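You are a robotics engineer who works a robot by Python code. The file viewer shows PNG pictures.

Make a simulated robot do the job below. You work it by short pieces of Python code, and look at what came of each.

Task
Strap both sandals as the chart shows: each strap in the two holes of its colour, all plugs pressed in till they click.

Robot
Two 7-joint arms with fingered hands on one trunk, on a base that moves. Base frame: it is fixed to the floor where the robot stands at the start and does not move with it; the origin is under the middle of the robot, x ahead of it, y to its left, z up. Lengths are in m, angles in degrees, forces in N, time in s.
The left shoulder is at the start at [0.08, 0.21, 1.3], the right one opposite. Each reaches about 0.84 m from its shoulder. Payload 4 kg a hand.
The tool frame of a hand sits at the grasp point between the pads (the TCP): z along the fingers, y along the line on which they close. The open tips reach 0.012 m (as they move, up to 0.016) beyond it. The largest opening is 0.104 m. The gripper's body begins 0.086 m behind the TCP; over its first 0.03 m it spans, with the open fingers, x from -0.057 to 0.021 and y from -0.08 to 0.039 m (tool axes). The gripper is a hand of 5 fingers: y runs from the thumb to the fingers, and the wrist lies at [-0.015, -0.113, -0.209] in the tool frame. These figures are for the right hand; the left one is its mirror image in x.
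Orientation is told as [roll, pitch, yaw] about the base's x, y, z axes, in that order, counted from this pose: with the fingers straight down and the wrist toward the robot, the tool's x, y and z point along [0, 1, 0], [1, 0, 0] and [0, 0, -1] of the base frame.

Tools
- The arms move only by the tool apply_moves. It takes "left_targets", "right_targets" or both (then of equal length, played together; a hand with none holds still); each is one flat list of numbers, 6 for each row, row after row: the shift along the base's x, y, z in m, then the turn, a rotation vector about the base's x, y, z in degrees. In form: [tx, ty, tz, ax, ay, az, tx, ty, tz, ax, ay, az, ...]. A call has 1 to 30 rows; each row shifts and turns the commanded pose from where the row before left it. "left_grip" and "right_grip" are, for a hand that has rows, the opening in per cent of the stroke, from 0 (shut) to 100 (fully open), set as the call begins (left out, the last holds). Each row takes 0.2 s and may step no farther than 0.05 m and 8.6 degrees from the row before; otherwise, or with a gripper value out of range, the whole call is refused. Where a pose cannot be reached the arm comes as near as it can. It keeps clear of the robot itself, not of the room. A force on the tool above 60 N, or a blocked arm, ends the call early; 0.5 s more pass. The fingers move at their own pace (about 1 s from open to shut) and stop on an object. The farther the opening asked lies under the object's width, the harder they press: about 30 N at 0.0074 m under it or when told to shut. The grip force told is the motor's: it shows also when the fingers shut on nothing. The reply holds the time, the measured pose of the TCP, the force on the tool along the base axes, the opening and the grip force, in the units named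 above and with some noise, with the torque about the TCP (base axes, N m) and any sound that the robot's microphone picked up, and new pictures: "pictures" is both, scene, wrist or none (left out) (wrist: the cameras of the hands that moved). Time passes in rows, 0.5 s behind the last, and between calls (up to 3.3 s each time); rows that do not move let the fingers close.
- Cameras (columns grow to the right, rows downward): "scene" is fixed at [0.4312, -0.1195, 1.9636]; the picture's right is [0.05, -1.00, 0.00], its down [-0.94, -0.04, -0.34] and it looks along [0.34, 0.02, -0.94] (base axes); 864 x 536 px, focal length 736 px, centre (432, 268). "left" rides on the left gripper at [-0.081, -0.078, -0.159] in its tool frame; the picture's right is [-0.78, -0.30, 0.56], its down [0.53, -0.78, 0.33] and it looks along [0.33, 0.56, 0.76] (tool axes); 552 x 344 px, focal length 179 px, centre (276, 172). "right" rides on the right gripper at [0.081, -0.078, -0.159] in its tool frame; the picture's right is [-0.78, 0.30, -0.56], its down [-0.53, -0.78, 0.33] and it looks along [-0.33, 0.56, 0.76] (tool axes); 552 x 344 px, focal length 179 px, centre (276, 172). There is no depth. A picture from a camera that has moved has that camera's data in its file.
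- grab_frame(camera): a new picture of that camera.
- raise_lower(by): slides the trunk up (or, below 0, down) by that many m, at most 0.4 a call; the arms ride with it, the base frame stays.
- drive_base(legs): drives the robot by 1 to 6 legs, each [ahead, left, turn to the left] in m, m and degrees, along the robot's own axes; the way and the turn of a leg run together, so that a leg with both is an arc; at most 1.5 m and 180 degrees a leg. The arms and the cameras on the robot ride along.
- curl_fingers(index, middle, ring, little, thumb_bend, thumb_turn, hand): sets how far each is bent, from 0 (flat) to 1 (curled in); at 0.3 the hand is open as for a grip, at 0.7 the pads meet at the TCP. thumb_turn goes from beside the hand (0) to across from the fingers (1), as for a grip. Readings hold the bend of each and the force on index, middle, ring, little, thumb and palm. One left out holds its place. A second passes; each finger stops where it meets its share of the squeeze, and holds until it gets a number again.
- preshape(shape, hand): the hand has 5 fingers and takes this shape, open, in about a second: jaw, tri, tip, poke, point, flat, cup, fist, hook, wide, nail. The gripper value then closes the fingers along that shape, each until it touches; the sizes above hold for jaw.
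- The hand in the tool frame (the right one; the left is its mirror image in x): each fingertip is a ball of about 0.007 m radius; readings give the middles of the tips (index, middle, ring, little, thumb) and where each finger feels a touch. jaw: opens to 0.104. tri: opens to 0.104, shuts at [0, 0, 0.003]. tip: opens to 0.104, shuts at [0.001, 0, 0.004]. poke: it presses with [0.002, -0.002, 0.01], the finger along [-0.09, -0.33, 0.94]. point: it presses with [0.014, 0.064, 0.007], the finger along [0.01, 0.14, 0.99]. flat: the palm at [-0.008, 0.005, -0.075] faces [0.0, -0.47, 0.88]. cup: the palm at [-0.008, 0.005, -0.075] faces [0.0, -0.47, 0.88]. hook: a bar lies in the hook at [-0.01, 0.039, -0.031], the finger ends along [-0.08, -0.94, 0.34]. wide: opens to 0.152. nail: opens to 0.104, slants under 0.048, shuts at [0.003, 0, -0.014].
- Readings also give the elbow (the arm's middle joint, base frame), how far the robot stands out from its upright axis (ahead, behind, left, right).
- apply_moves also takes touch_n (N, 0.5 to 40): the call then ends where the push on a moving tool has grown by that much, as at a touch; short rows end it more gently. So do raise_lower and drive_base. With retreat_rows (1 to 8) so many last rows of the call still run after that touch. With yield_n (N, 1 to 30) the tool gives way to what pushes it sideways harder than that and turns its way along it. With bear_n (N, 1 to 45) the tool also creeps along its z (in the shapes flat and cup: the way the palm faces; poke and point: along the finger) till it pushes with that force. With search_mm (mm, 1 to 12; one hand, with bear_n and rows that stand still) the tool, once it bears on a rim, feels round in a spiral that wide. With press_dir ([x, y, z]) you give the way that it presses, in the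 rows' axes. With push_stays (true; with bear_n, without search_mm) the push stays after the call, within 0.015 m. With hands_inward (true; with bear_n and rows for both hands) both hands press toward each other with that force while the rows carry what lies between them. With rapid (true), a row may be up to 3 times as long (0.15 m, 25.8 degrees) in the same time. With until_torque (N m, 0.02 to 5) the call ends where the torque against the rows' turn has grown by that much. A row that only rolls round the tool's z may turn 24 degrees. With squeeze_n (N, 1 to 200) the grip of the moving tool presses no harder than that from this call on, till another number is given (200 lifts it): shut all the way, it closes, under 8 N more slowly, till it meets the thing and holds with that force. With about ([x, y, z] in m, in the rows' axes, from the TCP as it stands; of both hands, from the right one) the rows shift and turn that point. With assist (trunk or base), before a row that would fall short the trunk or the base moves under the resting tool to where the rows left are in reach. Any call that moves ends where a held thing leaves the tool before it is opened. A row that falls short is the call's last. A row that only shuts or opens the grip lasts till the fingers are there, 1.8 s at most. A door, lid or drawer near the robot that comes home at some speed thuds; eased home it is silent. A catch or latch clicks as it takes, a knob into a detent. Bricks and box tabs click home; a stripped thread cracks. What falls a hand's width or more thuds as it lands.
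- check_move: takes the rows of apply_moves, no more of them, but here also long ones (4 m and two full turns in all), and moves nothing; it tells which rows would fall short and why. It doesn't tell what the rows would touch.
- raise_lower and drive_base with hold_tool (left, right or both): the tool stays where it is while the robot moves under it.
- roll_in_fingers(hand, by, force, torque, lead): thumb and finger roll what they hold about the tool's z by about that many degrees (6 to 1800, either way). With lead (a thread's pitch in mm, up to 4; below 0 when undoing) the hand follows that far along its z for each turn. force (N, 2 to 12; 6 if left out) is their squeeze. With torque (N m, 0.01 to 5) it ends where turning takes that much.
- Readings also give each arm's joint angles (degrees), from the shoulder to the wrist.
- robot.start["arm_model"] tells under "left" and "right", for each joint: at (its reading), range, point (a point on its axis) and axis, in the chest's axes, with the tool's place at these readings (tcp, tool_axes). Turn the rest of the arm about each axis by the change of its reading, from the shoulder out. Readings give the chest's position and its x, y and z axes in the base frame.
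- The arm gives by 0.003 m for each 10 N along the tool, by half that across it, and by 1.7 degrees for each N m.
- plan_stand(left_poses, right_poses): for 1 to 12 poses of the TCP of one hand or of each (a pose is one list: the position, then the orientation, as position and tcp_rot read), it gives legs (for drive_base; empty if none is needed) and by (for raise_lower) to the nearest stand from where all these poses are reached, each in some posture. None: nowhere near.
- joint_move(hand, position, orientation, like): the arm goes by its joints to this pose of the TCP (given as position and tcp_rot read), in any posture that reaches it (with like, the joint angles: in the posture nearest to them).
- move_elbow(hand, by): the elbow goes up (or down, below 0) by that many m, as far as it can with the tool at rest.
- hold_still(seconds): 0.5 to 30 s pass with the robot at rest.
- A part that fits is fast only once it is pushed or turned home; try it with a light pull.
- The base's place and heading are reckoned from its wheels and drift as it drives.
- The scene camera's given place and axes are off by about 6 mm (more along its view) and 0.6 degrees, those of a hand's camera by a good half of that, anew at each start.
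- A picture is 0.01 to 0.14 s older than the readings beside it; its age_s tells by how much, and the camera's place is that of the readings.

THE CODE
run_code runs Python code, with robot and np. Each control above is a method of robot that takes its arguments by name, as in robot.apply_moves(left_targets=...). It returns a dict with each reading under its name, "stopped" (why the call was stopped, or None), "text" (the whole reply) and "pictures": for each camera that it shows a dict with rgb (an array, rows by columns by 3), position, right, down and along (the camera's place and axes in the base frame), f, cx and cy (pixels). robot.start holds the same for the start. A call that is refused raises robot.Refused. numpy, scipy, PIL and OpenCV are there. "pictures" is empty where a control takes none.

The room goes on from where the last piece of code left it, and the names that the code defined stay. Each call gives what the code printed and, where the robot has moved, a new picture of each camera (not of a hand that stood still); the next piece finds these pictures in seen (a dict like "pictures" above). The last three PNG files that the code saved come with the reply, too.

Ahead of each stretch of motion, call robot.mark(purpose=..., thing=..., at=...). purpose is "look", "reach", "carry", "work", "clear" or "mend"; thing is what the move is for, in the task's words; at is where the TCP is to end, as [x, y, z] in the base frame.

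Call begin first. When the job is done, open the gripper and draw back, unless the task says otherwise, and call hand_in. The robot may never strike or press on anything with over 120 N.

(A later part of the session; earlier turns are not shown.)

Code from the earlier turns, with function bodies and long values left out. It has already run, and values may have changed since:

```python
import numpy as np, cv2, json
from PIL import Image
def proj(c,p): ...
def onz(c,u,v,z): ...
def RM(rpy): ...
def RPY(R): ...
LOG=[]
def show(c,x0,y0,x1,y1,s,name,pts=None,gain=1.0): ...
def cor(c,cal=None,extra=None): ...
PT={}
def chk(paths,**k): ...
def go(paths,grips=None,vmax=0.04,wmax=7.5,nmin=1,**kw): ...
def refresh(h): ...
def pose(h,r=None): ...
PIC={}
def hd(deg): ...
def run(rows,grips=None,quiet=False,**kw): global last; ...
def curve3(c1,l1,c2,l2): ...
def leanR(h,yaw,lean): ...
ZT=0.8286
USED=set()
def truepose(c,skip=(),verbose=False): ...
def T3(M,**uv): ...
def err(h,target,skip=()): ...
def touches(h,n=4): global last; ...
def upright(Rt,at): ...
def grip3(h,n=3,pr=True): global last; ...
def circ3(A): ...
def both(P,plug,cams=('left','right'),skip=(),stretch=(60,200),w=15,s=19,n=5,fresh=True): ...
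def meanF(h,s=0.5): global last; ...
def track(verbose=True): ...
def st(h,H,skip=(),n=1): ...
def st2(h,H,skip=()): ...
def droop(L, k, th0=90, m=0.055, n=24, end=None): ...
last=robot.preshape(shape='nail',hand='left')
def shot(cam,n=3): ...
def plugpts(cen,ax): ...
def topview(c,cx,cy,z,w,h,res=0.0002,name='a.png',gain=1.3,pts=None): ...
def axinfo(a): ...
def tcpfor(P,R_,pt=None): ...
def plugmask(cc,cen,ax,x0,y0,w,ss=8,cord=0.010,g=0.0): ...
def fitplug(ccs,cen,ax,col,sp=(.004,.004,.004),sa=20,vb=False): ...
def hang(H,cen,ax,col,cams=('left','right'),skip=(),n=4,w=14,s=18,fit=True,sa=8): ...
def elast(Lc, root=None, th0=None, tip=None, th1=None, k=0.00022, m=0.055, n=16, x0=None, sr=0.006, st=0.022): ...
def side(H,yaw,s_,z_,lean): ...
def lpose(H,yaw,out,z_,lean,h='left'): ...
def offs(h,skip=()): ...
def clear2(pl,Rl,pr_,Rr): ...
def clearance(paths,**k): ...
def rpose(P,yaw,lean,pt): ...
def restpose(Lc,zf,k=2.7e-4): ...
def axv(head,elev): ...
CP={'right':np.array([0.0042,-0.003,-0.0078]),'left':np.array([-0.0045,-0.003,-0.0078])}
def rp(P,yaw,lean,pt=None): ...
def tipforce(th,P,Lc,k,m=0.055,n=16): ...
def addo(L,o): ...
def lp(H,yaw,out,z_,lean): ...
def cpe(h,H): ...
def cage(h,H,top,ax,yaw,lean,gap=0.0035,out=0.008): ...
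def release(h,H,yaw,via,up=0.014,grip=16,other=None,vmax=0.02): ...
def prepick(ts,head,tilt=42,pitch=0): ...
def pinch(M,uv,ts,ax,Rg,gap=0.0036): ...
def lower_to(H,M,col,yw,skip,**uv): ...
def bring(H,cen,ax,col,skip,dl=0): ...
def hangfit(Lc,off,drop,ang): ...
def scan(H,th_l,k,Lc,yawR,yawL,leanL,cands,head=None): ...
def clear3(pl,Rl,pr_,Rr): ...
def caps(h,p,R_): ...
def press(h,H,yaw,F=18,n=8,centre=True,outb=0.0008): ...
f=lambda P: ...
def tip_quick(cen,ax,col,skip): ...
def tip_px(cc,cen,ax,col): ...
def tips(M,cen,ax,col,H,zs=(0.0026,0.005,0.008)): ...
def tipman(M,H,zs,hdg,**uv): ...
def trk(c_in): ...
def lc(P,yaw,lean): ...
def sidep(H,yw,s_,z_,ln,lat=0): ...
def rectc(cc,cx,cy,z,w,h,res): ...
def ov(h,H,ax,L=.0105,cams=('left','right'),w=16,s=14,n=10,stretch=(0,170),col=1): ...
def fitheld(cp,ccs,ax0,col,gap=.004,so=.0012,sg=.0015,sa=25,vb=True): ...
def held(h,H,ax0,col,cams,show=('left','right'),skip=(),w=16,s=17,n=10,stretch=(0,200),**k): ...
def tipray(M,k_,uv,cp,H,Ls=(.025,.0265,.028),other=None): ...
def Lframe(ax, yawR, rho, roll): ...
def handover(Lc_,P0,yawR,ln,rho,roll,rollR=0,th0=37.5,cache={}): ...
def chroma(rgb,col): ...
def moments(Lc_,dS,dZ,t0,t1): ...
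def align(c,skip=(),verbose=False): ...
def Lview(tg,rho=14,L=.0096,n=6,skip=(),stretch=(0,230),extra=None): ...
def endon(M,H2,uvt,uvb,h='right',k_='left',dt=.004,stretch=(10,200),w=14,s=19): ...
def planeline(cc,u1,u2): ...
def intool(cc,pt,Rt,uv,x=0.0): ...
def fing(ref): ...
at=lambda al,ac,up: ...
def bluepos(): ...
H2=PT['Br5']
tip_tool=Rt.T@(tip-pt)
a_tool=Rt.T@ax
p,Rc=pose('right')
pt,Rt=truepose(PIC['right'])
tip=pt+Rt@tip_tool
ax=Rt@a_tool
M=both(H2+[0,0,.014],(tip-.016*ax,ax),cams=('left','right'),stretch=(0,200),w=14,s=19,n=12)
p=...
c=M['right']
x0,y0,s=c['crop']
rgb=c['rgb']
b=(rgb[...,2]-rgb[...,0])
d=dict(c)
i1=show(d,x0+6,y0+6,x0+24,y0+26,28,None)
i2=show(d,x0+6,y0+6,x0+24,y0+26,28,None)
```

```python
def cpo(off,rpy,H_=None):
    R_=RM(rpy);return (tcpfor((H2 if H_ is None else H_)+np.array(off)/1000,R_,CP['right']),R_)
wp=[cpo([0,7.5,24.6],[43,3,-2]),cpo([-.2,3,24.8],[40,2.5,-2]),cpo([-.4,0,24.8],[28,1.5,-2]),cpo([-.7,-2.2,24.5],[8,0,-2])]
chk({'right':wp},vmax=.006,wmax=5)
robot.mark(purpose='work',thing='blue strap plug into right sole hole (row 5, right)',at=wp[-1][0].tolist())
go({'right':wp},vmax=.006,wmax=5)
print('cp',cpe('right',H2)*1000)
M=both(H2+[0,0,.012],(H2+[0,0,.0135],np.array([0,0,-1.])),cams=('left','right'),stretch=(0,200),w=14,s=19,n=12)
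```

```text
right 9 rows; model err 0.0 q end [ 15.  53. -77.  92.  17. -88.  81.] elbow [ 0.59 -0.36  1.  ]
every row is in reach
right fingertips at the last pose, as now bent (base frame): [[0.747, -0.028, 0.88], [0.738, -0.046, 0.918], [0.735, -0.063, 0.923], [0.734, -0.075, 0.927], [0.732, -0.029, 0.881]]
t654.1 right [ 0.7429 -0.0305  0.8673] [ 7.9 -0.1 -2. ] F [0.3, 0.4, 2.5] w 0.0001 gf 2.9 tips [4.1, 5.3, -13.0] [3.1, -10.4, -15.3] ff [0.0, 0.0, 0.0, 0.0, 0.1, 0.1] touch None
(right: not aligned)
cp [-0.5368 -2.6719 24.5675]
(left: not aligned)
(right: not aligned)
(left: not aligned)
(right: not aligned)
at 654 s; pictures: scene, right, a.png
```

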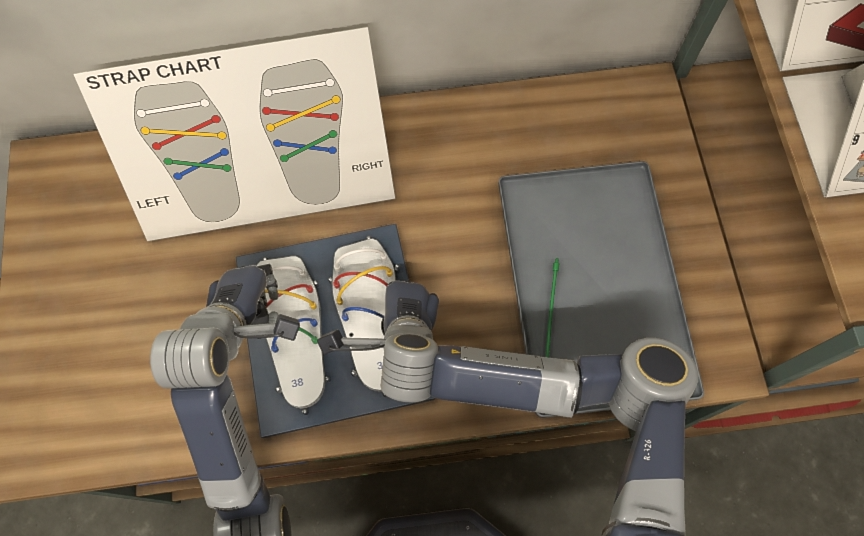

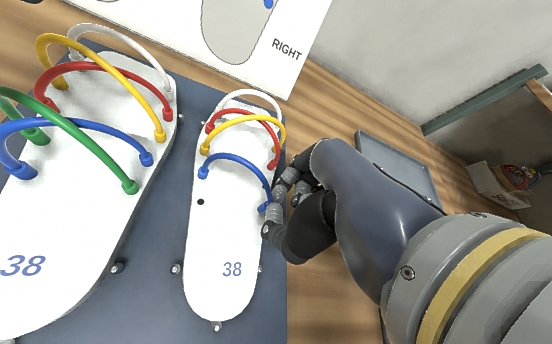

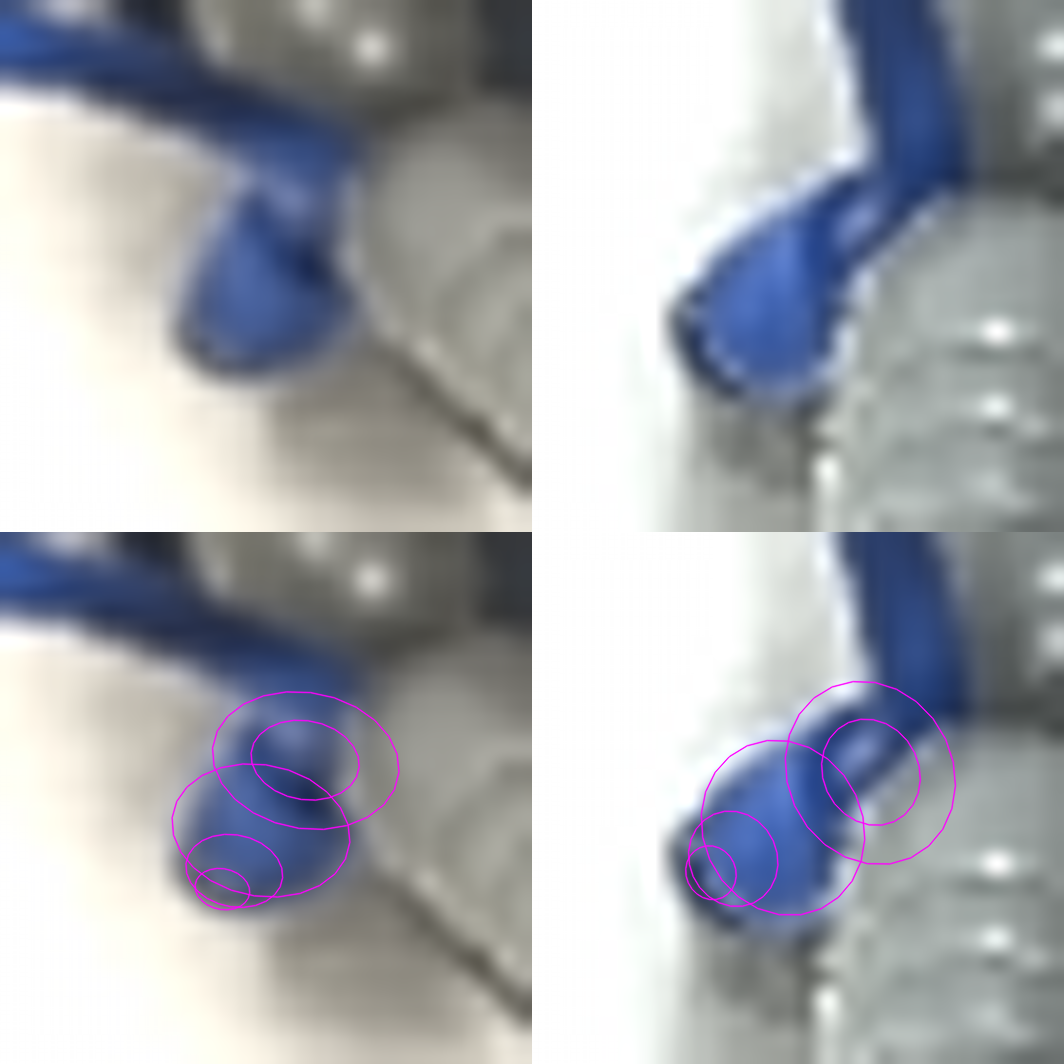

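```python
t1=T3(M,left=(312,235),right=(872,258));t2=T3(M,left=(262,312),right=(778,312))
print((t1[0]-H2)*1000,t1[1],(t2[0]-H2)*1000,t2[1])
e=(t1[0]-t2[0]);print(axinfo(-e/np.linalg.norm(e)))
if np.linalg.norm(e[:2])<0.0022:
    robot.mark(purpose='work',thing='blue strap plug into right sole hole (row 5, right)',at=(pose('right')[0]+[0,0,-.011]).tolist())
    r=run({'right':[[0]*6]*9},bear_n=19,press_dir=[0,0,-1]);print('cord point-H',(cpe('right',H2)*1000).round(1),'F',last['right_contact_force'],r.get('heard'))
    M=both(H2+[0,0,.008],(H2+[0,0,.006],np.array([0,0,-1.])),stretch=(0,200),w=14,s=19,n=8)
```

```text
[ 0.419  -1.4168 16.3302] [0.0, 0.0] [-0.2058 -0.658   5.0944] [0.0001, 0.0001]
heading 129 elev -85
t656.0 right [ 0.7442 -0.0286  0.8564] [ 8.4 -0.6 -1.9] F [-0.32, 0.75, 11.48] w 0.0029 gf 3.4 tips [4.2, 4.8, -15.5] [3.5, -9.7, -15.7] ff [0.0, 0.2, 0.0, 0.0, 0.0, 0.0] touch None
   >>  {'heard': 'snap'}
(right: not aligned)
cord point-H [ 0.7 -0.8 13.7] F [-0.2, 1.6, 17.8] snap
(left: not aligned)
(right: not aligned)
(left: not aligned)
(right: not aligned)
at 656 s; pictures: scene, right, a.png
```

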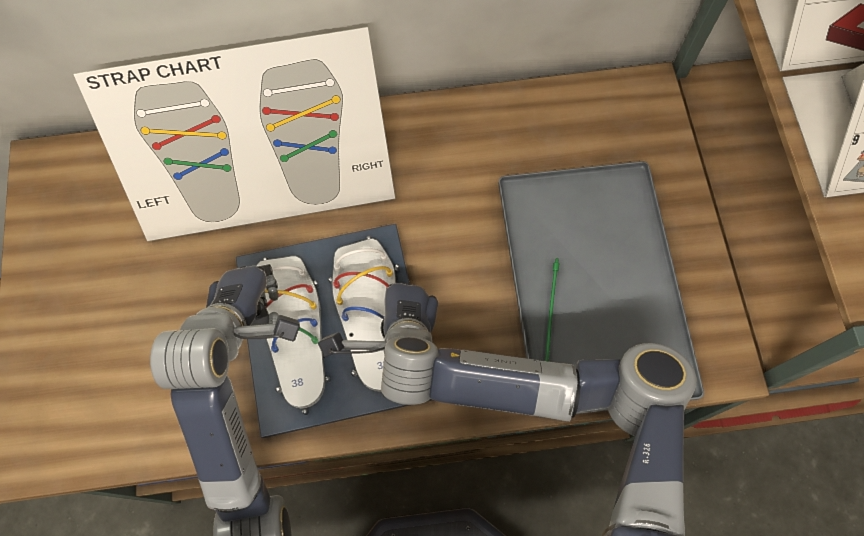

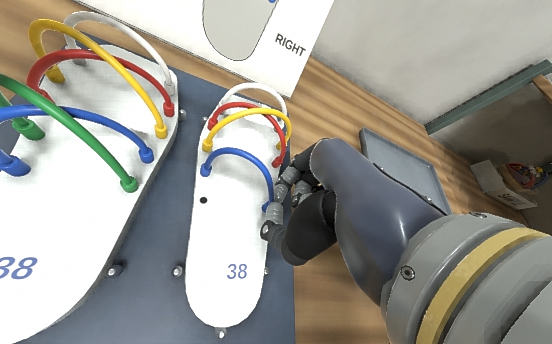

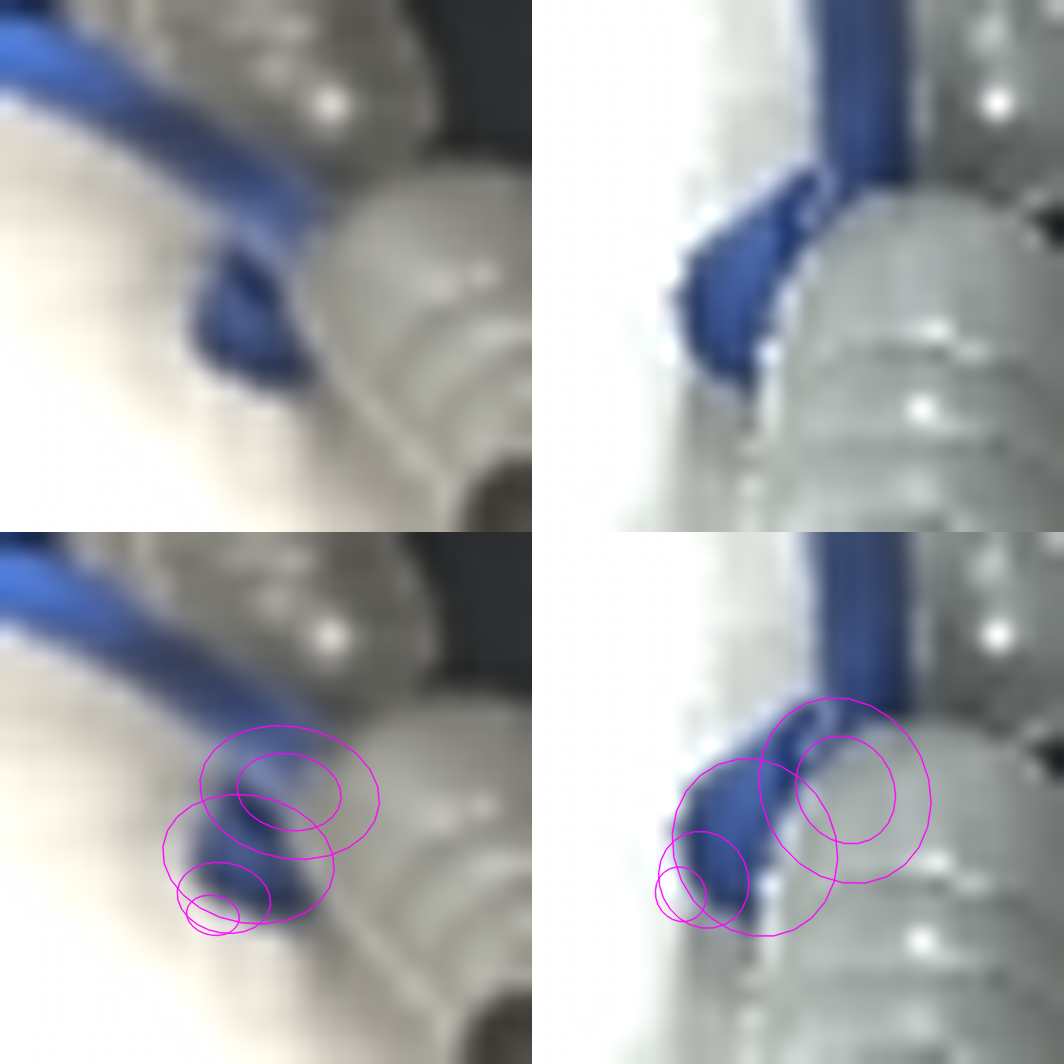

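```python
USED.add('Br5')
c,_=shot('scene',10);cs=cor(c);TV=topview(cs if False else c,0.85,-0.285,ZT+.001,0.06,0.06) if False else None
print(ZT)
```

```text
0.8286
at 656 s; pictures: none, as the robot has not moved
```

```python
cs=cor(c)
TV=topview(c,0.835,-0.283,ZT+.005,0.08,0.12,res=0.00015);print(Image.open('a.png').size)
TVb=topview(c,0.78,-0.28,ZT+.005,0.2,0.26,res=0.0004,name='b.png')
```

```text
(533, 800)
at 656 s; pictures: a.png, b.png
```

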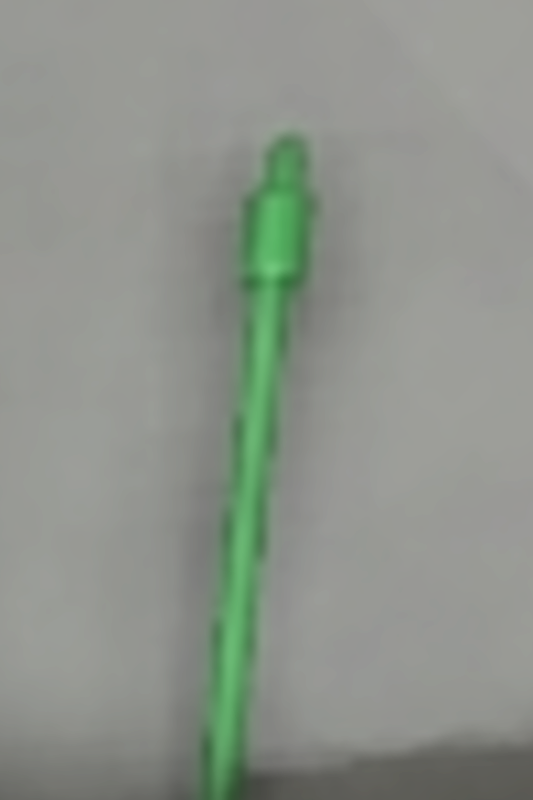

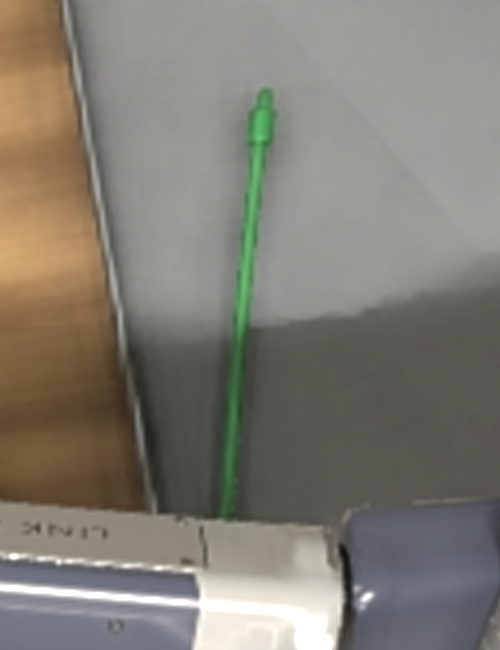

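```python
TV=topview(c,0.855,-0.284,ZT+.001,0.05,0.07,res=0.0001)
ts=TV(250,350)
P1=TVb(0,0)
# same point in the 5 mm-higher rectification, mapped along the camera ray
q=np.array([0.835-(279-400)*.00015,-0.283-(273-266.5)*.00015,ZT+.005]);ts=onz(cs,*proj(cs,q),ZT+.001);print(ts)
head=-6.3
TV=topview(c,0.855,-0.284,ZT+.001,0.05,0.07,res=0.0001,pts=[ts,ts+.012*hd(head),ts+.022*hd(head)])
pg,Rg,ax=prepick(ts,head,42,0);print(pg,RPY(Rg))
from scipy.spatial.transform import Rotation as Rot, Slerp
p,Rc=pose('right');p=p+[0,0,.004];y2=-2;od=hd(y2-90)
sl=Slerp([0,1],Rot.from_matrix([Rc,Rg]))
via=[(p+.05*od+[0,0,.05],sl(.08).as_matrix()),(np.array([.79,-.18,.925]),sl(.55).as_matrix()),(pg+[-.004,.008,.05],Rg),(pg+[0,0,.015],Rg)]
chk({'right':[(p,Rc),(p+0.004*od+[0,0,0.002],Rc),(p+0.024*od+[0,0,0.016],Rc)]+via})
for e in LOG[-60:]:
    if e['right_position'][1]<-.2 and e['right_position'][2]<.85: print(e['t'],e['right_position'],e['right_tcp_rot'],e['right_joint angles'],e['right_gripper_width'])
```

```text
[ 0.8546 -0.2846  0.8296]
[ 0.8593 -0.2821  0.8268] [-42.    0.   83.7]
right 16 rows; model err 0.0 q end [  68.   64. -100.   86.   80.  -27.  -75.] elbow [ 0.48 -0.56  1.05]
every row is in reach
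right fingertips at the last pose, as now bent (base frame): [[0.845, -0.277, 0.842], [0.827, -0.283, 0.879], [0.834, -0.287, 0.895], [0.838, -0.288, 0.907], [0.843, -0.292, 0.843]]
531.9 [0.8778, -0.3242, 0.8255] [-42.4, -0.4, 104.0] [64.6, 59.8, -85.0, 65.0, 111.7, -53.9, -128.5] 0.005
533.0 [0.8779, -0.3233, 0.8261] [-42.4, -0.4, 104.0] [64.5, 59.7, -84.9, 65.0, 111.6, -53.8, -128.6] 0.0002
567.7 [0.924, -0.4178, 0.8397] [-41.9, 4.7, 94.8] [62.9, 67.8, -86.1, 53.2, 116.7, -52.7, -130.0] 0.0126
568.7 [0.9261, -0.4174, 0.8268] [-42.4, 5.2, 94.8] [62.2, 66.1, -85.7, 51.8, 116.1, -51.9, -131.9] 0.0126
570.1 [0.9257, -0.4173, 0.8235] [-42.3, 5.2, 94.7] [62.3, 65.9, -85.6, 51.7, 115.9, -52.0, -132.0] 0.014
571.8 [0.924, -0.4181, 0.8247] [-42.3, 5.2, 94.7] [62.3, 65.9, -85.6, 51.8, 115.9, -52.0, -132.0] 0.0
609.5 [0.9637, -0.3123, 0.8369] [-24.7, 1.2, 12.1] [27.8, 88.5, -123.1, 56.8, 58.5, -44.6, 45.6] 0.1041
610.6 [0.9572, -0.3132, 0.8383] [-24.6, 1.2, 12.1] [28.8, 88.8, -123.2, 59.1, 57.2, -45.1, 47.2] 0.1024
613.4 [0.9658, -0.3118, 0.835] [-24.6, 1.7, 12.1] [27.5, 87.7, -122.2, 55.6, 59.0, -44.8, 43.9] 0.1019
616.6 [0.9422, -0.3528, 0.8364] [-24.6, 1.6, 12.1] [35.7, 90.0, -123.8, 64.6, 55.3, -43.2, 47.0] 0.1019
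620.7 [0.9975, -0.397, 0.842] [-42.1, -0.3, 7.9] [26.1, 82.8, -122.5, 45.1, 44.4, -50.7, 42.6] 0.0153
627.2 [0.9857, -0.3995, 0.8251] [-42.3, 0.3, 7.7] [27.0, 81.4, -123.1, 46.8, 42.1, -51.4, 45.0] 0.0153
628.9 [0.9856, -0.3995, 0.8253] [-42.3, 0.3, 7.7] [27.0, 81.4, -123.1, 46.8, 42.1, -51.3, 45.0] 0.0001
at 656 s; pictures: scene, a.png
```

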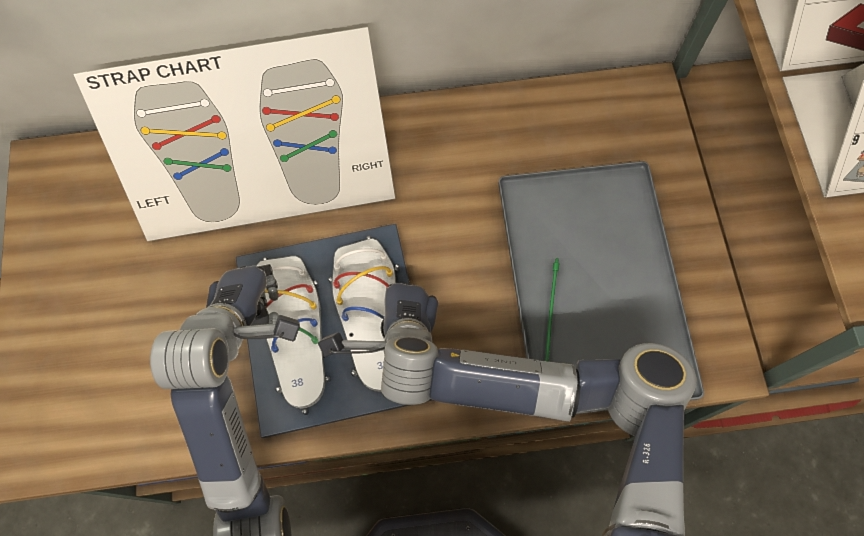

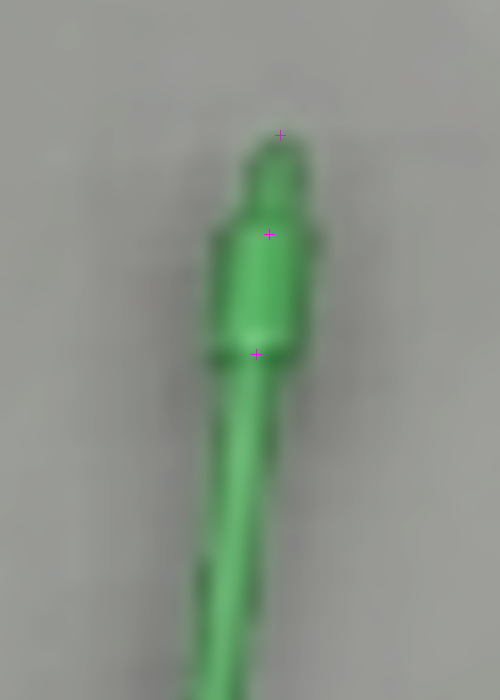

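```python
pl=release('right',H2,y2,via,up=0.012)
robot.mark(purpose='reach',thing='green strap',at=(pg+[0,0,.015]).tolist())
go({'right':pl},grips={'right':14})
track()
cen=ts+.006*ax
M=both(cen,(cen,ax),cams=('right',),stretch=None,w=22,s=13)
```

```text
(right: not aligned)
pull: cord point-H [-1.6 -1.4 18.4] F [-0.1, 1.2, 4.4]
t661.3 right [ 0.8599 -0.2848  0.8401] [-42.1   0.   83.5] F [0.1, -0.2, 0.0] w 0.0158 gf 0.2 tips [4.0, 14.4, -14.2] [2.7, -15.0, -14.6] ff [0.0, 0.1, 0.1, 0.0, 0.0, 0.0] touch None
A not seen
B 2 holes; shift [-0.9  1.6] turn 0.94; 
(right: not aligned)
(right: not aligned)
at 661 s; pictures: scene, right, a.png
```

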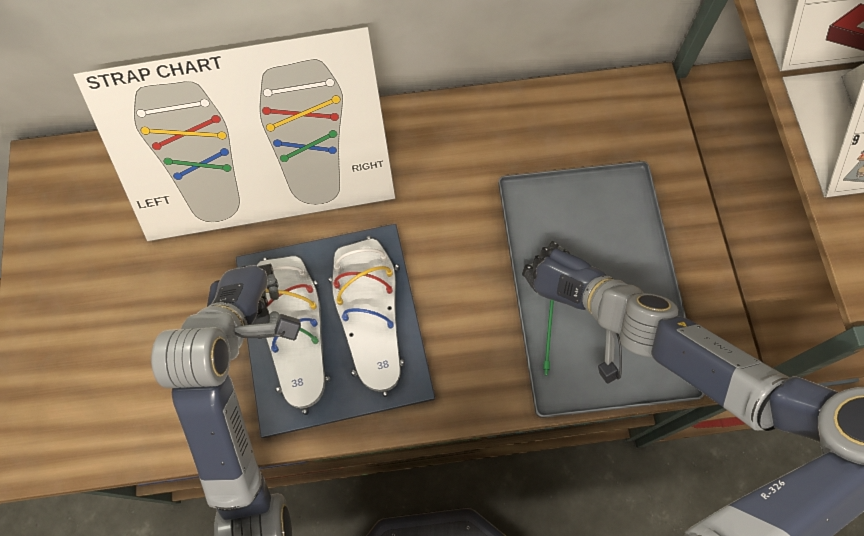

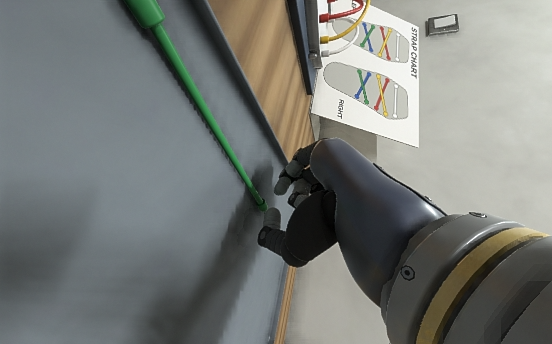

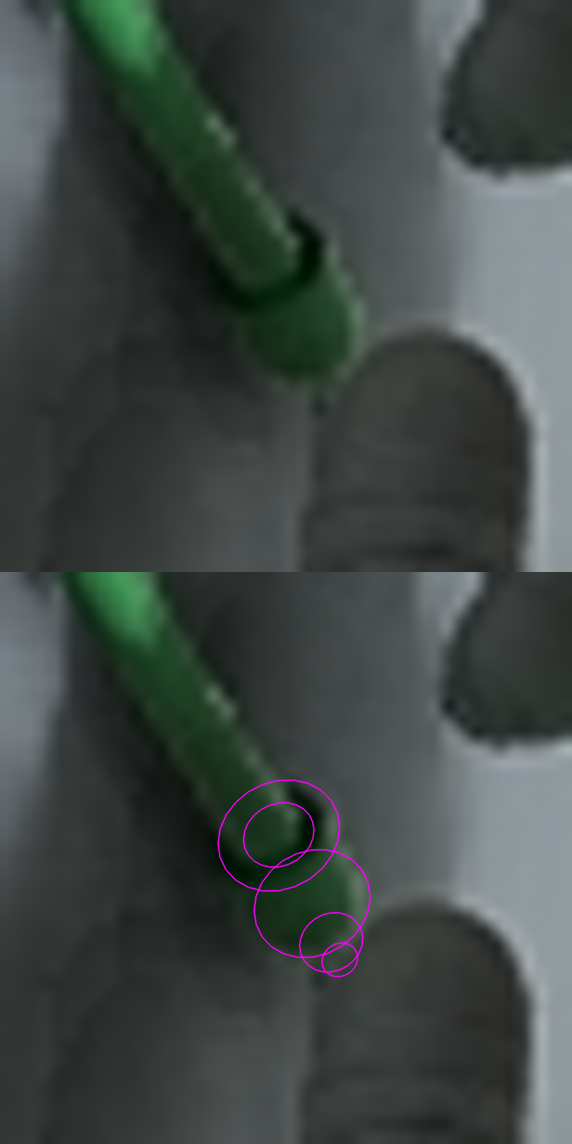

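```python
robot.mark(purpose='reach',thing='green strap',at=pg.tolist())
top,tg,e=pinch(M,(268,260),ts,ax,Rg,gap=0.0034)
c2,_=shot('right',6);show(c2,250,178,298,226,13,'a.png',gain=1.8);print(pose('right')[0])
```

```text
top [ 0.8549 -0.2846  0.8286] [0.0001, 0.0001]
pinch-target [0.7 0.5 1. ] along 0.6 [-0.3, 0.2, -0.5] [0.0, 0.0, 0.0, 0.1, 0.0, 0.1]
[ 0.8608 -0.2816  0.8267]
at 662 s; pictures: scene, right, a.png
```

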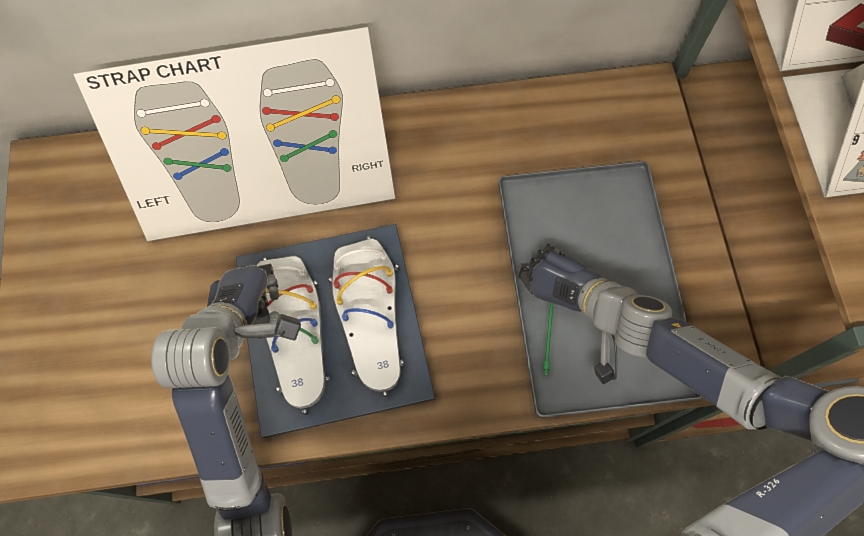

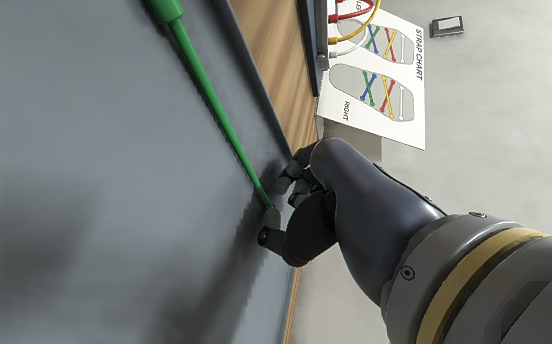

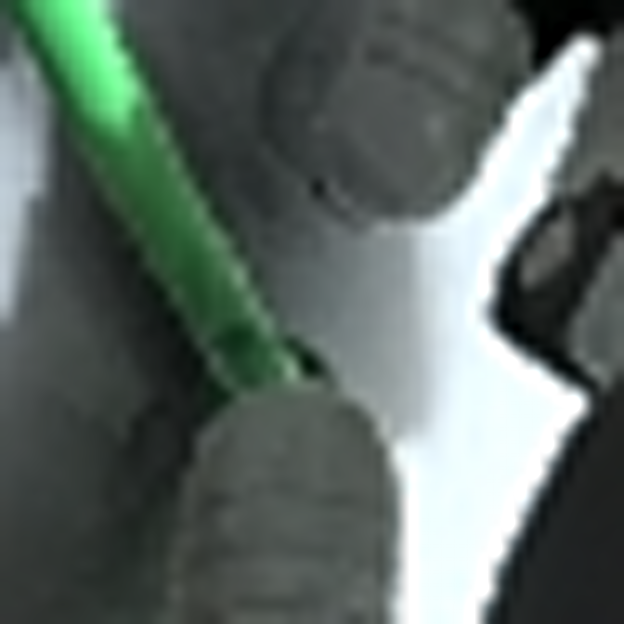

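```python
run({'right':[[-.0002,-.0002,-.0011,0,0,0]]*2},touch_n=3)
c2,_=shot('right',6);show(c2,250,178,298,226,13,'a.png',gain=1.8)
refresh('right');p,Rc=pose('right');print(p,((p+Rc@CP['right']-tg)*1000).round(1))
```

```text
t663.0 right [ 0.8595 -0.2815  0.8239] [-41.9  -0.   84.1] F [-0.8, -0.2, 0.2] w 0.0158 gf 0.1 tips [4.0, 14.4, -14.2] [2.7, -15.0, -14.6] ff [0.1, 0.0, 0.0, 0.1, 0.1, 0.0] touch None
[ 0.8595 -0.2815  0.824 ] [-0.6  0.6 -1.7]
at 663 s; pictures: scene, a.png
```

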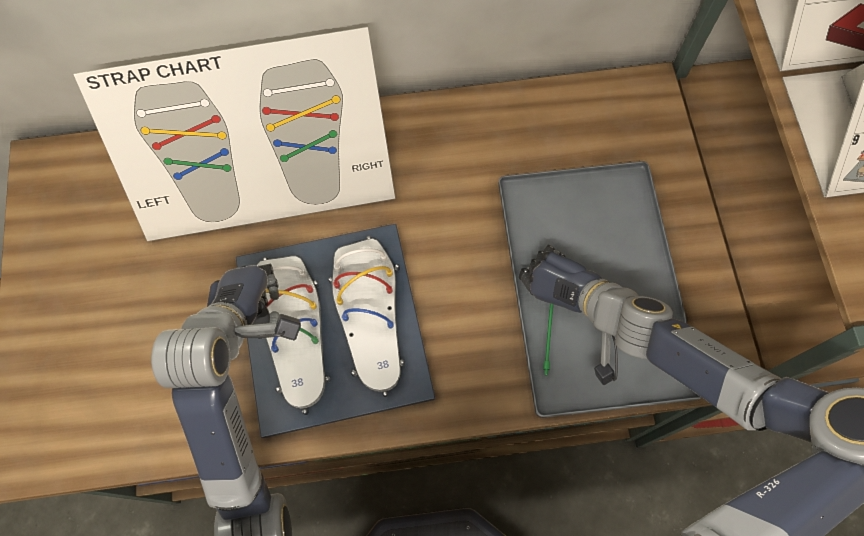

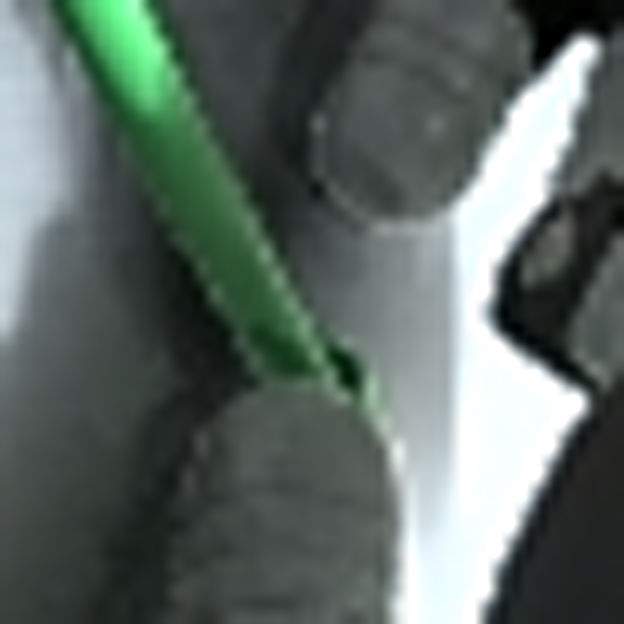

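```python
run({'right':[[0]*6]*3},grips={'right':0},squeeze_n=3.5)
c2,_=shot('right',6);show(c2,250,178,298,226,13,'a.png',gain=1.8)
H=PT['Bl5'];H2=PT['Br4'];print(H,H2,PT['Bl4'],PT['Br5'],PT['Br3'])
```

```text
t664.8 right [ 0.8602 -0.281   0.825 ] [-41.9  -0.2  84. ] F [0.13, 0.21, 0.29] w 0.0003 gf 2.4 tips [4.4, 4.8, -13.3] [3.2, -9.7, -13.9] ff [1.1, 0.1, 0.1, 0.0, 0.3, 0.0] touch [[8.8, 0.7, -5.6], None, None, None, [-1.7, -4.8, -6.9]]
[0.7228 0.035  0.851 ] [ 0.769 -0.021  0.851] [0.7486 0.0461 0.851 ] [ 0.7409 -0.0246  0.851 ] [ 0.7977 -0.0191  0.851 ]
at 665 s; pictures: scene, right, a.png
```

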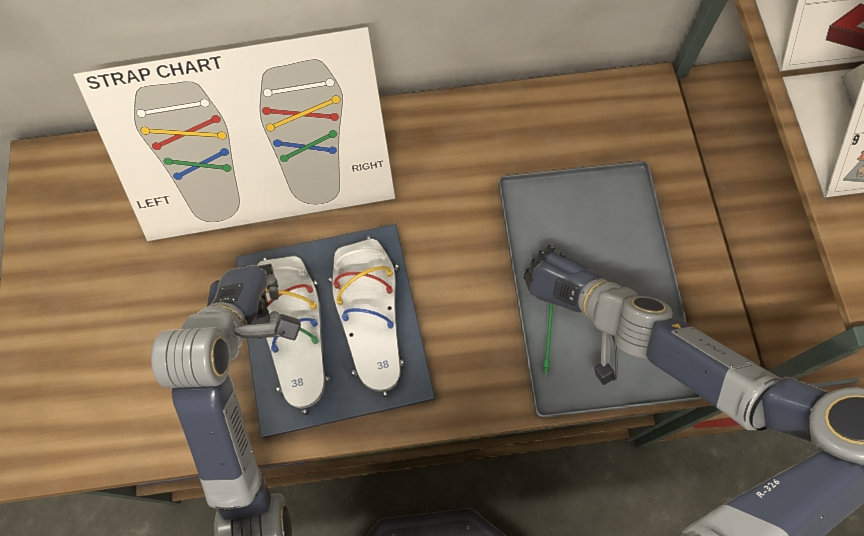

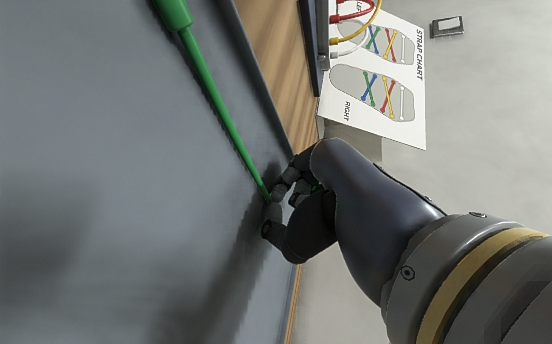

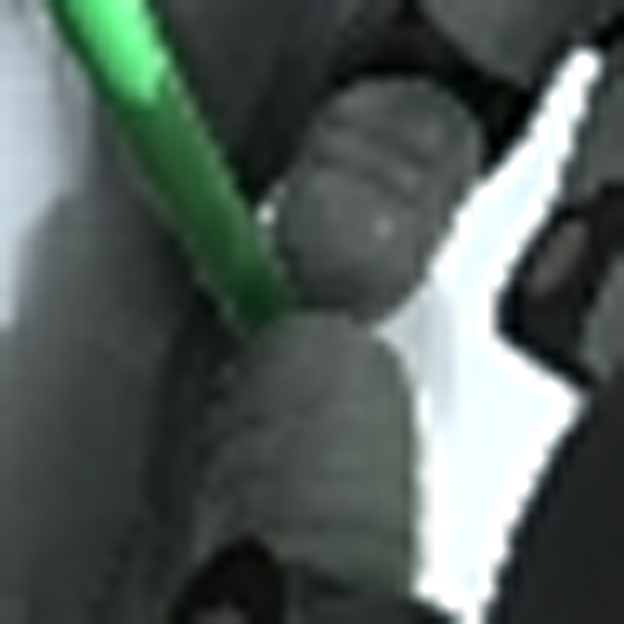

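```python
p,Rc=pose('right')
robot.mark(purpose='carry',thing='green strap to right sole',at=(p+[0,0,.04]).tolist())
go({'right':[(p+[0,0,.04],Rc)]},vmax=.012)
c2,_=shot('right',4);show(c2,250,178,298,226,13,'a.png',gain=1.4)
P0=H+[0,.004,.075]
L_,R_,a_=handover(0.15,P0,32,24,14,0,rollR=8,th0=30)
print(L_[0],RPY(L_[1]),R_[0],RPY(R_[1]),axinfo(a_),clear2(*L_,*R_))
for e in LOG[-40:]:
    print(e['t'],e['right_position'],e['right_tcp_rot'],'|',e['left_position'],e['left_tcp_rot'],e['left_gripper_width'])
```

```text
t666.3 right [ 0.8593 -0.2816  0.8648] [-41.9  -0.1  84. ] F [-1.2, 0.7, 0.1] w 0.0003 gf 2.7 tips [4.4, 4.8, -13.3] [3.2, -9.7, -13.9] ff [0.0, 0.1, 0.1, 0.0, 0.3, 0.0] touch None
[0.7226 0.0449 0.9186] [ 4.6155  0.     32.    ] [ 0.774  -0.0381  0.9968] [24.2075  3.2451 39.3162] heading 122 elev -71 0.02808964229658982
586.9 [0.8237, -0.0089, 0.9119] [38.1, 0.2, 25.0] | [0.777, 0.0602, 0.8695] [-9.0, -0.2, 36.2] 0.0
589.0 [0.8237, -0.009, 0.9117] [38.1, 0.1, 25.0] | [0.776, 0.0613, 0.855] [-9.6, -0.9, 36.2] 0.0025
589.8 [0.8246, -0.0087, 0.9117] [38.1, 0.2, 25.0] | [0.7751, 0.0595, 0.8576] [-9.3, -0.1, 36.2] 0.0
592.2 [0.8245, -0.0092, 0.8828] [41.8, 3.3, 13.8] | [0.786, 0.1389, 0.9495] [-11.9, -0.1, 7.8] 0.0167
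593.9 [0.8213, -0.0078, 0.8711] [41.8, 3.3, 13.8] | [0.7865, 0.1389, 0.9493] [-11.9, 0.0, 7.8] 0.0167
595.5 [0.8217, -0.0091, 0.8689] [41.8, 3.3, 13.8] | [0.7867, 0.1382, 0.9486] [-12.0, 0.1, 7.7] 0.0167
597.5 [0.8268, -0.0183, 0.8681] [8.3, 0.0, 8.5] | [0.7865, 0.1385, 0.9483] [-12.0, 0.1, 7.7] 0.0167
598.2 [0.8286, -0.0225, 0.8679] [8.3, 0.0, 8.6] | [0.7864, 0.1385, 0.9487] [-12.0, 0.0, 7.7] 0.0167
600.0 [0.8274, -0.0211, 0.8549] [8.2, -0.3, 8.8] | [0.7846, 0.137, 0.9496] [-12.0, 0.0, 7.7] 0.0167
600.9 [0.828, -0.0203, 0.8597] [7.9, 0.0, 8.8] | [0.7864, 0.139, 0.9496] [-12.0, 0.0, 7.7] 0.0167
602.6 [0.8477, -0.0734, 0.891] [4.2, 0.0, 10.0] | [0.7864, 0.1387, 0.9494] [-12.0, 0.0, 7.7] 0.0167
605.8 [1.0015, -0.359, 0.8634] [-30.2, -0.1, 11.5] | [0.7872, 0.1383, 0.9495] [-12.0, 0.1, 7.7] 0.0167
607.4 [0.9655, -0.3118, 0.8595] [-25.3, -0.3, 11.6] | [0.7873, 0.1384, 0.9494] [-12.0, 0.1, 7.7] 0.0167
609.5 [0.9637, -0.3123, 0.8369] [-24.7, 1.2, 12.1] | [0.7872, 0.1385, 0.9494] [-12.0, 0.1, 7.7] 0.0167
610.6 [0.9572, -0.3132, 0.8383] [-24.6, 1.2, 12.1] | [0.787, 0.1386, 0.9495] [-12.0, 0.0, 7.7] 0.0167
613.4 [0.9658, -0.3118, 0.835] [-24.6, 1.7, 12.1] | [0.7872, 0.1384, 0.9495] [-12.0, 0.0, 7.7] 0.0167
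616.6 [0.9422, -0.3528, 0.8364] [-24.6, 1.6, 12.1] | [0.7872, 0.1383, 0.9495] [-12.0, 0.1, 7.7] 0.0167
620.7 [0.9975, -0.397, 0.842] [-42.1, -0.3, 7.9] | [0.7871, 0.1383, 0.9498] [-12.0, 0.0, 7.7] 0.0167
627.2 [0.9857, -0.3995, 0.8251] [-42.3, 0.3, 7.7] | [0.7873, 0.1384, 0.9495] [-12.0, 0.1, 7.7] 0.0167
628.9 [0.9856, -0.3995, 0.8253] [-42.3, 0.3, 7.7] | [0.7872, 0.1384, 0.9495] [-12.0, 0.0, 7.7] 0.0167
630.0 [0.9817, -0.3924, 0.8678] [-42.2, 0.3, 7.7] | [0.7873, 0.1385, 0.9495] [-12.0, 0.1, 7.7] 0.0167
634.7 [0.7888, -0.0406, 0.9815] [26.2, 7.7, 37.9] | [0.7201, 0.1088, 0.9553] [-7.7, 0.1, 23.6] 0.0167
636.8 [0.7886, -0.0409, 0.9816] [26.2, 7.7, 37.9] | [0.7464, 0.0467, 0.9177] [9.7, -0.2, 28.1] 0.0167
637.8 [0.7887, -0.0408, 0.9816] [26.2, 7.7, 37.9] | [0.7479, 0.0472, 0.9171] [9.6, -0.1, 28.1] 0.0003
641.1 [0.7729, -0.028, 0.9024] [39.9, 0.3, 26.3] | [0.7497, 0.0498, 0.8785] [-8.6, 0.0, 35.9] 0.0003
642.8 [0.7742, -0.028, 0.9018] [39.9, 0.3, 26.3] | [0.75, 0.0545, 0.8677] [-8.7, 0.0, 35.9] 0.0003
644.2 [0.7742, -0.028, 0.9018] [39.9, 0.3, 26.3] | [0.7478, 0.0492, 0.8666] [-8.7, 0.0, 35.8] 0.0003
646.1 [0.7738, -0.029, 0.9017] [39.9, 0.2, 26.3] | [0.7481, 0.051, 0.8554] [-9.3, -0.8, 35.8] 0.0024
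646.9 [0.7739, -0.029, 0.9012] [39.9, 0.3, 26.3] | [0.7472, 0.0509, 0.8568] [-8.9, 0.1, 36.0] 0.0002
649.7 [0.7433, -0.0204, 0.8836] [42.0, 3.2, -2.3] | [0.7275, 0.1321, 0.951] [-12.0, 0.2, 9.8] 0.0165
650.6 [0.744, -0.0116, 0.8689] [42.0, 3.3, -2.2] | [0.7275, 0.1319, 0.9508] [-12.0, 0.2, 9.9] 0.0165
651.9 [0.7436, -0.0136, 0.8679] [41.9, 3.3, -2.2] | [0.7276, 0.1318, 0.9507] [-12.0, 0.2, 9.9] 0.0165
654.1 [0.7425, -0.0306, 0.8673] [7.9, 0.0, -2.3] | [0.7274, 0.1322, 0.9508] [-12.1, 0.2, 9.9] 0.0165
656.0 [0.7432, -0.029, 0.8574] [8.4, -0.4, -2.2] | [0.7269, 0.1329, 0.9512] [-12.1, 0.2, 9.9] 0.0165
656.9 [0.7411, -0.0298, 0.8616] [8.0, -0.2, -2.2] | [0.7274, 0.1332, 0.9516] [-12.1, 0.2, 9.9] 0.0165
661.3 [0.8581, -0.2842, 0.8406] [-42.1, -0.1, 83.4] | [0.7275, 0.131, 0.9519] [-12.0, 0.2, 9.9] 0.0165
662.3 [0.8602, -0.2798, 0.8257] [-42.0, -0.2, 83.8] | [0.7276, 0.1309, 0.9519] [-12.0, 0.2, 9.9] 0.0165
663.0 [0.8593, -0.281, 0.8243] [-42.0, -0.2, 83.8] | [0.7276, 0.131, 0.9518] [-12.0, 0.2, 9.9] 0.0165
664.8 [0.8596, -0.2803, 0.826] [-42.0, -0.2, 83.8] | [0.7276, 0.131, 0.9518] [-12.0, 0.2, 9.9] 0.0165
666.3 [0.8585, -0.2818, 0.8644] [-42.0, -0.2, 83.8] | [0.7275, 0.131, 0.9519] [-12.0, 0.2, 9.9] 0.0165
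at 666 s; pictures: scene, right, a.png
```

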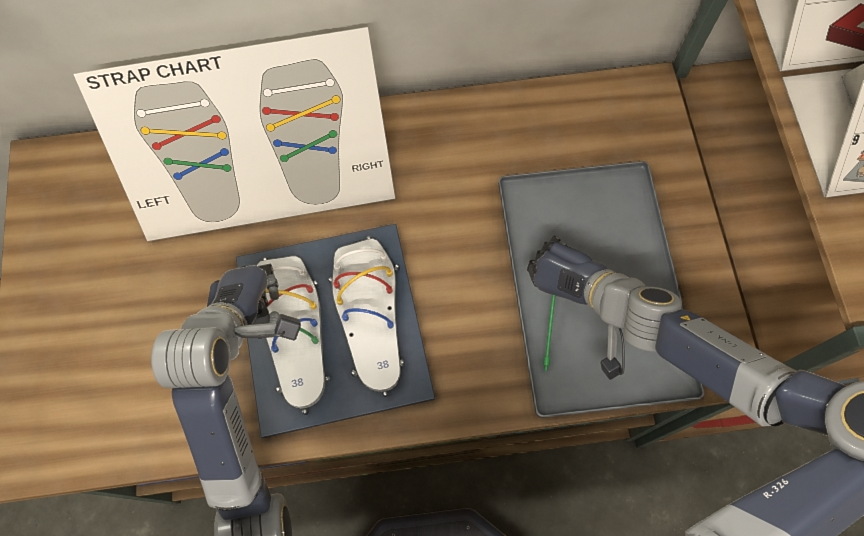

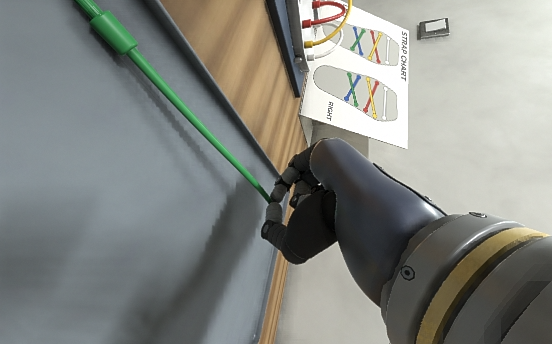

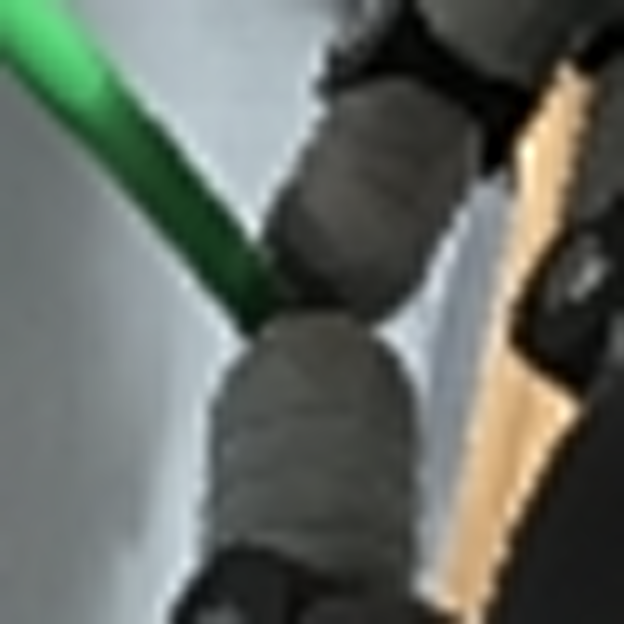

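```python
Lsb=(L_[0]+0.06*hd(120)+[0,0,.033],leanR('left',27,9))
wR=[(np.array([.848,-.277,.935]),RM([-22,0,76])),(np.array([.815,-.225,1.005]),RM([6,0,58])),(np.array([.788,-.115,1.02]),RM([22,3,42])),R_]
paths={'right':wR,'left':[Lsb]}
chk(paths,vmax=.025,wmax=5);print(clearance(paths,vmax=.025,wmax=5))
```

```text
right 20 rows; model err 0.0078 q end [  20.  120. -132.   81.  -11.   26.  168.] elbow [ 0.6  -0.38  1.34]
left 20 rows; model err 0.0001 q end [  37.   46.  -61.  115.   20. -103.   59.] elbow [0.41 0.26 0.96]
right hand would fall short: row 15, 16, 17, 18, 19, 20 (row 15: the arm would meet the robot's body; short by 0.025 m and 5.0 degrees; another posture of the arm reaches the last pose; with assist the robot looks for a place from which the rows are in reach)
left fingertips at the last pose, as now bent (base frame): [[0.71, 0.102, 0.966], [0.686, 0.108, 0.998], [0.674, 0.123, 1.003], [0.668, 0.133, 1.009], [0.681, 0.089, 0.968]]
right fingertips at the last pose, as now bent (base frame): [[0.
[0.362 0.36  0.358 0.352 0.344 0.338 0.331 0.322 0.309 0.296 0.284 0.272 0.258 0.238 0.214 0.189 0.167 0.145 0.12  0.095 0.083]
at 666 s; pictures: scene
```

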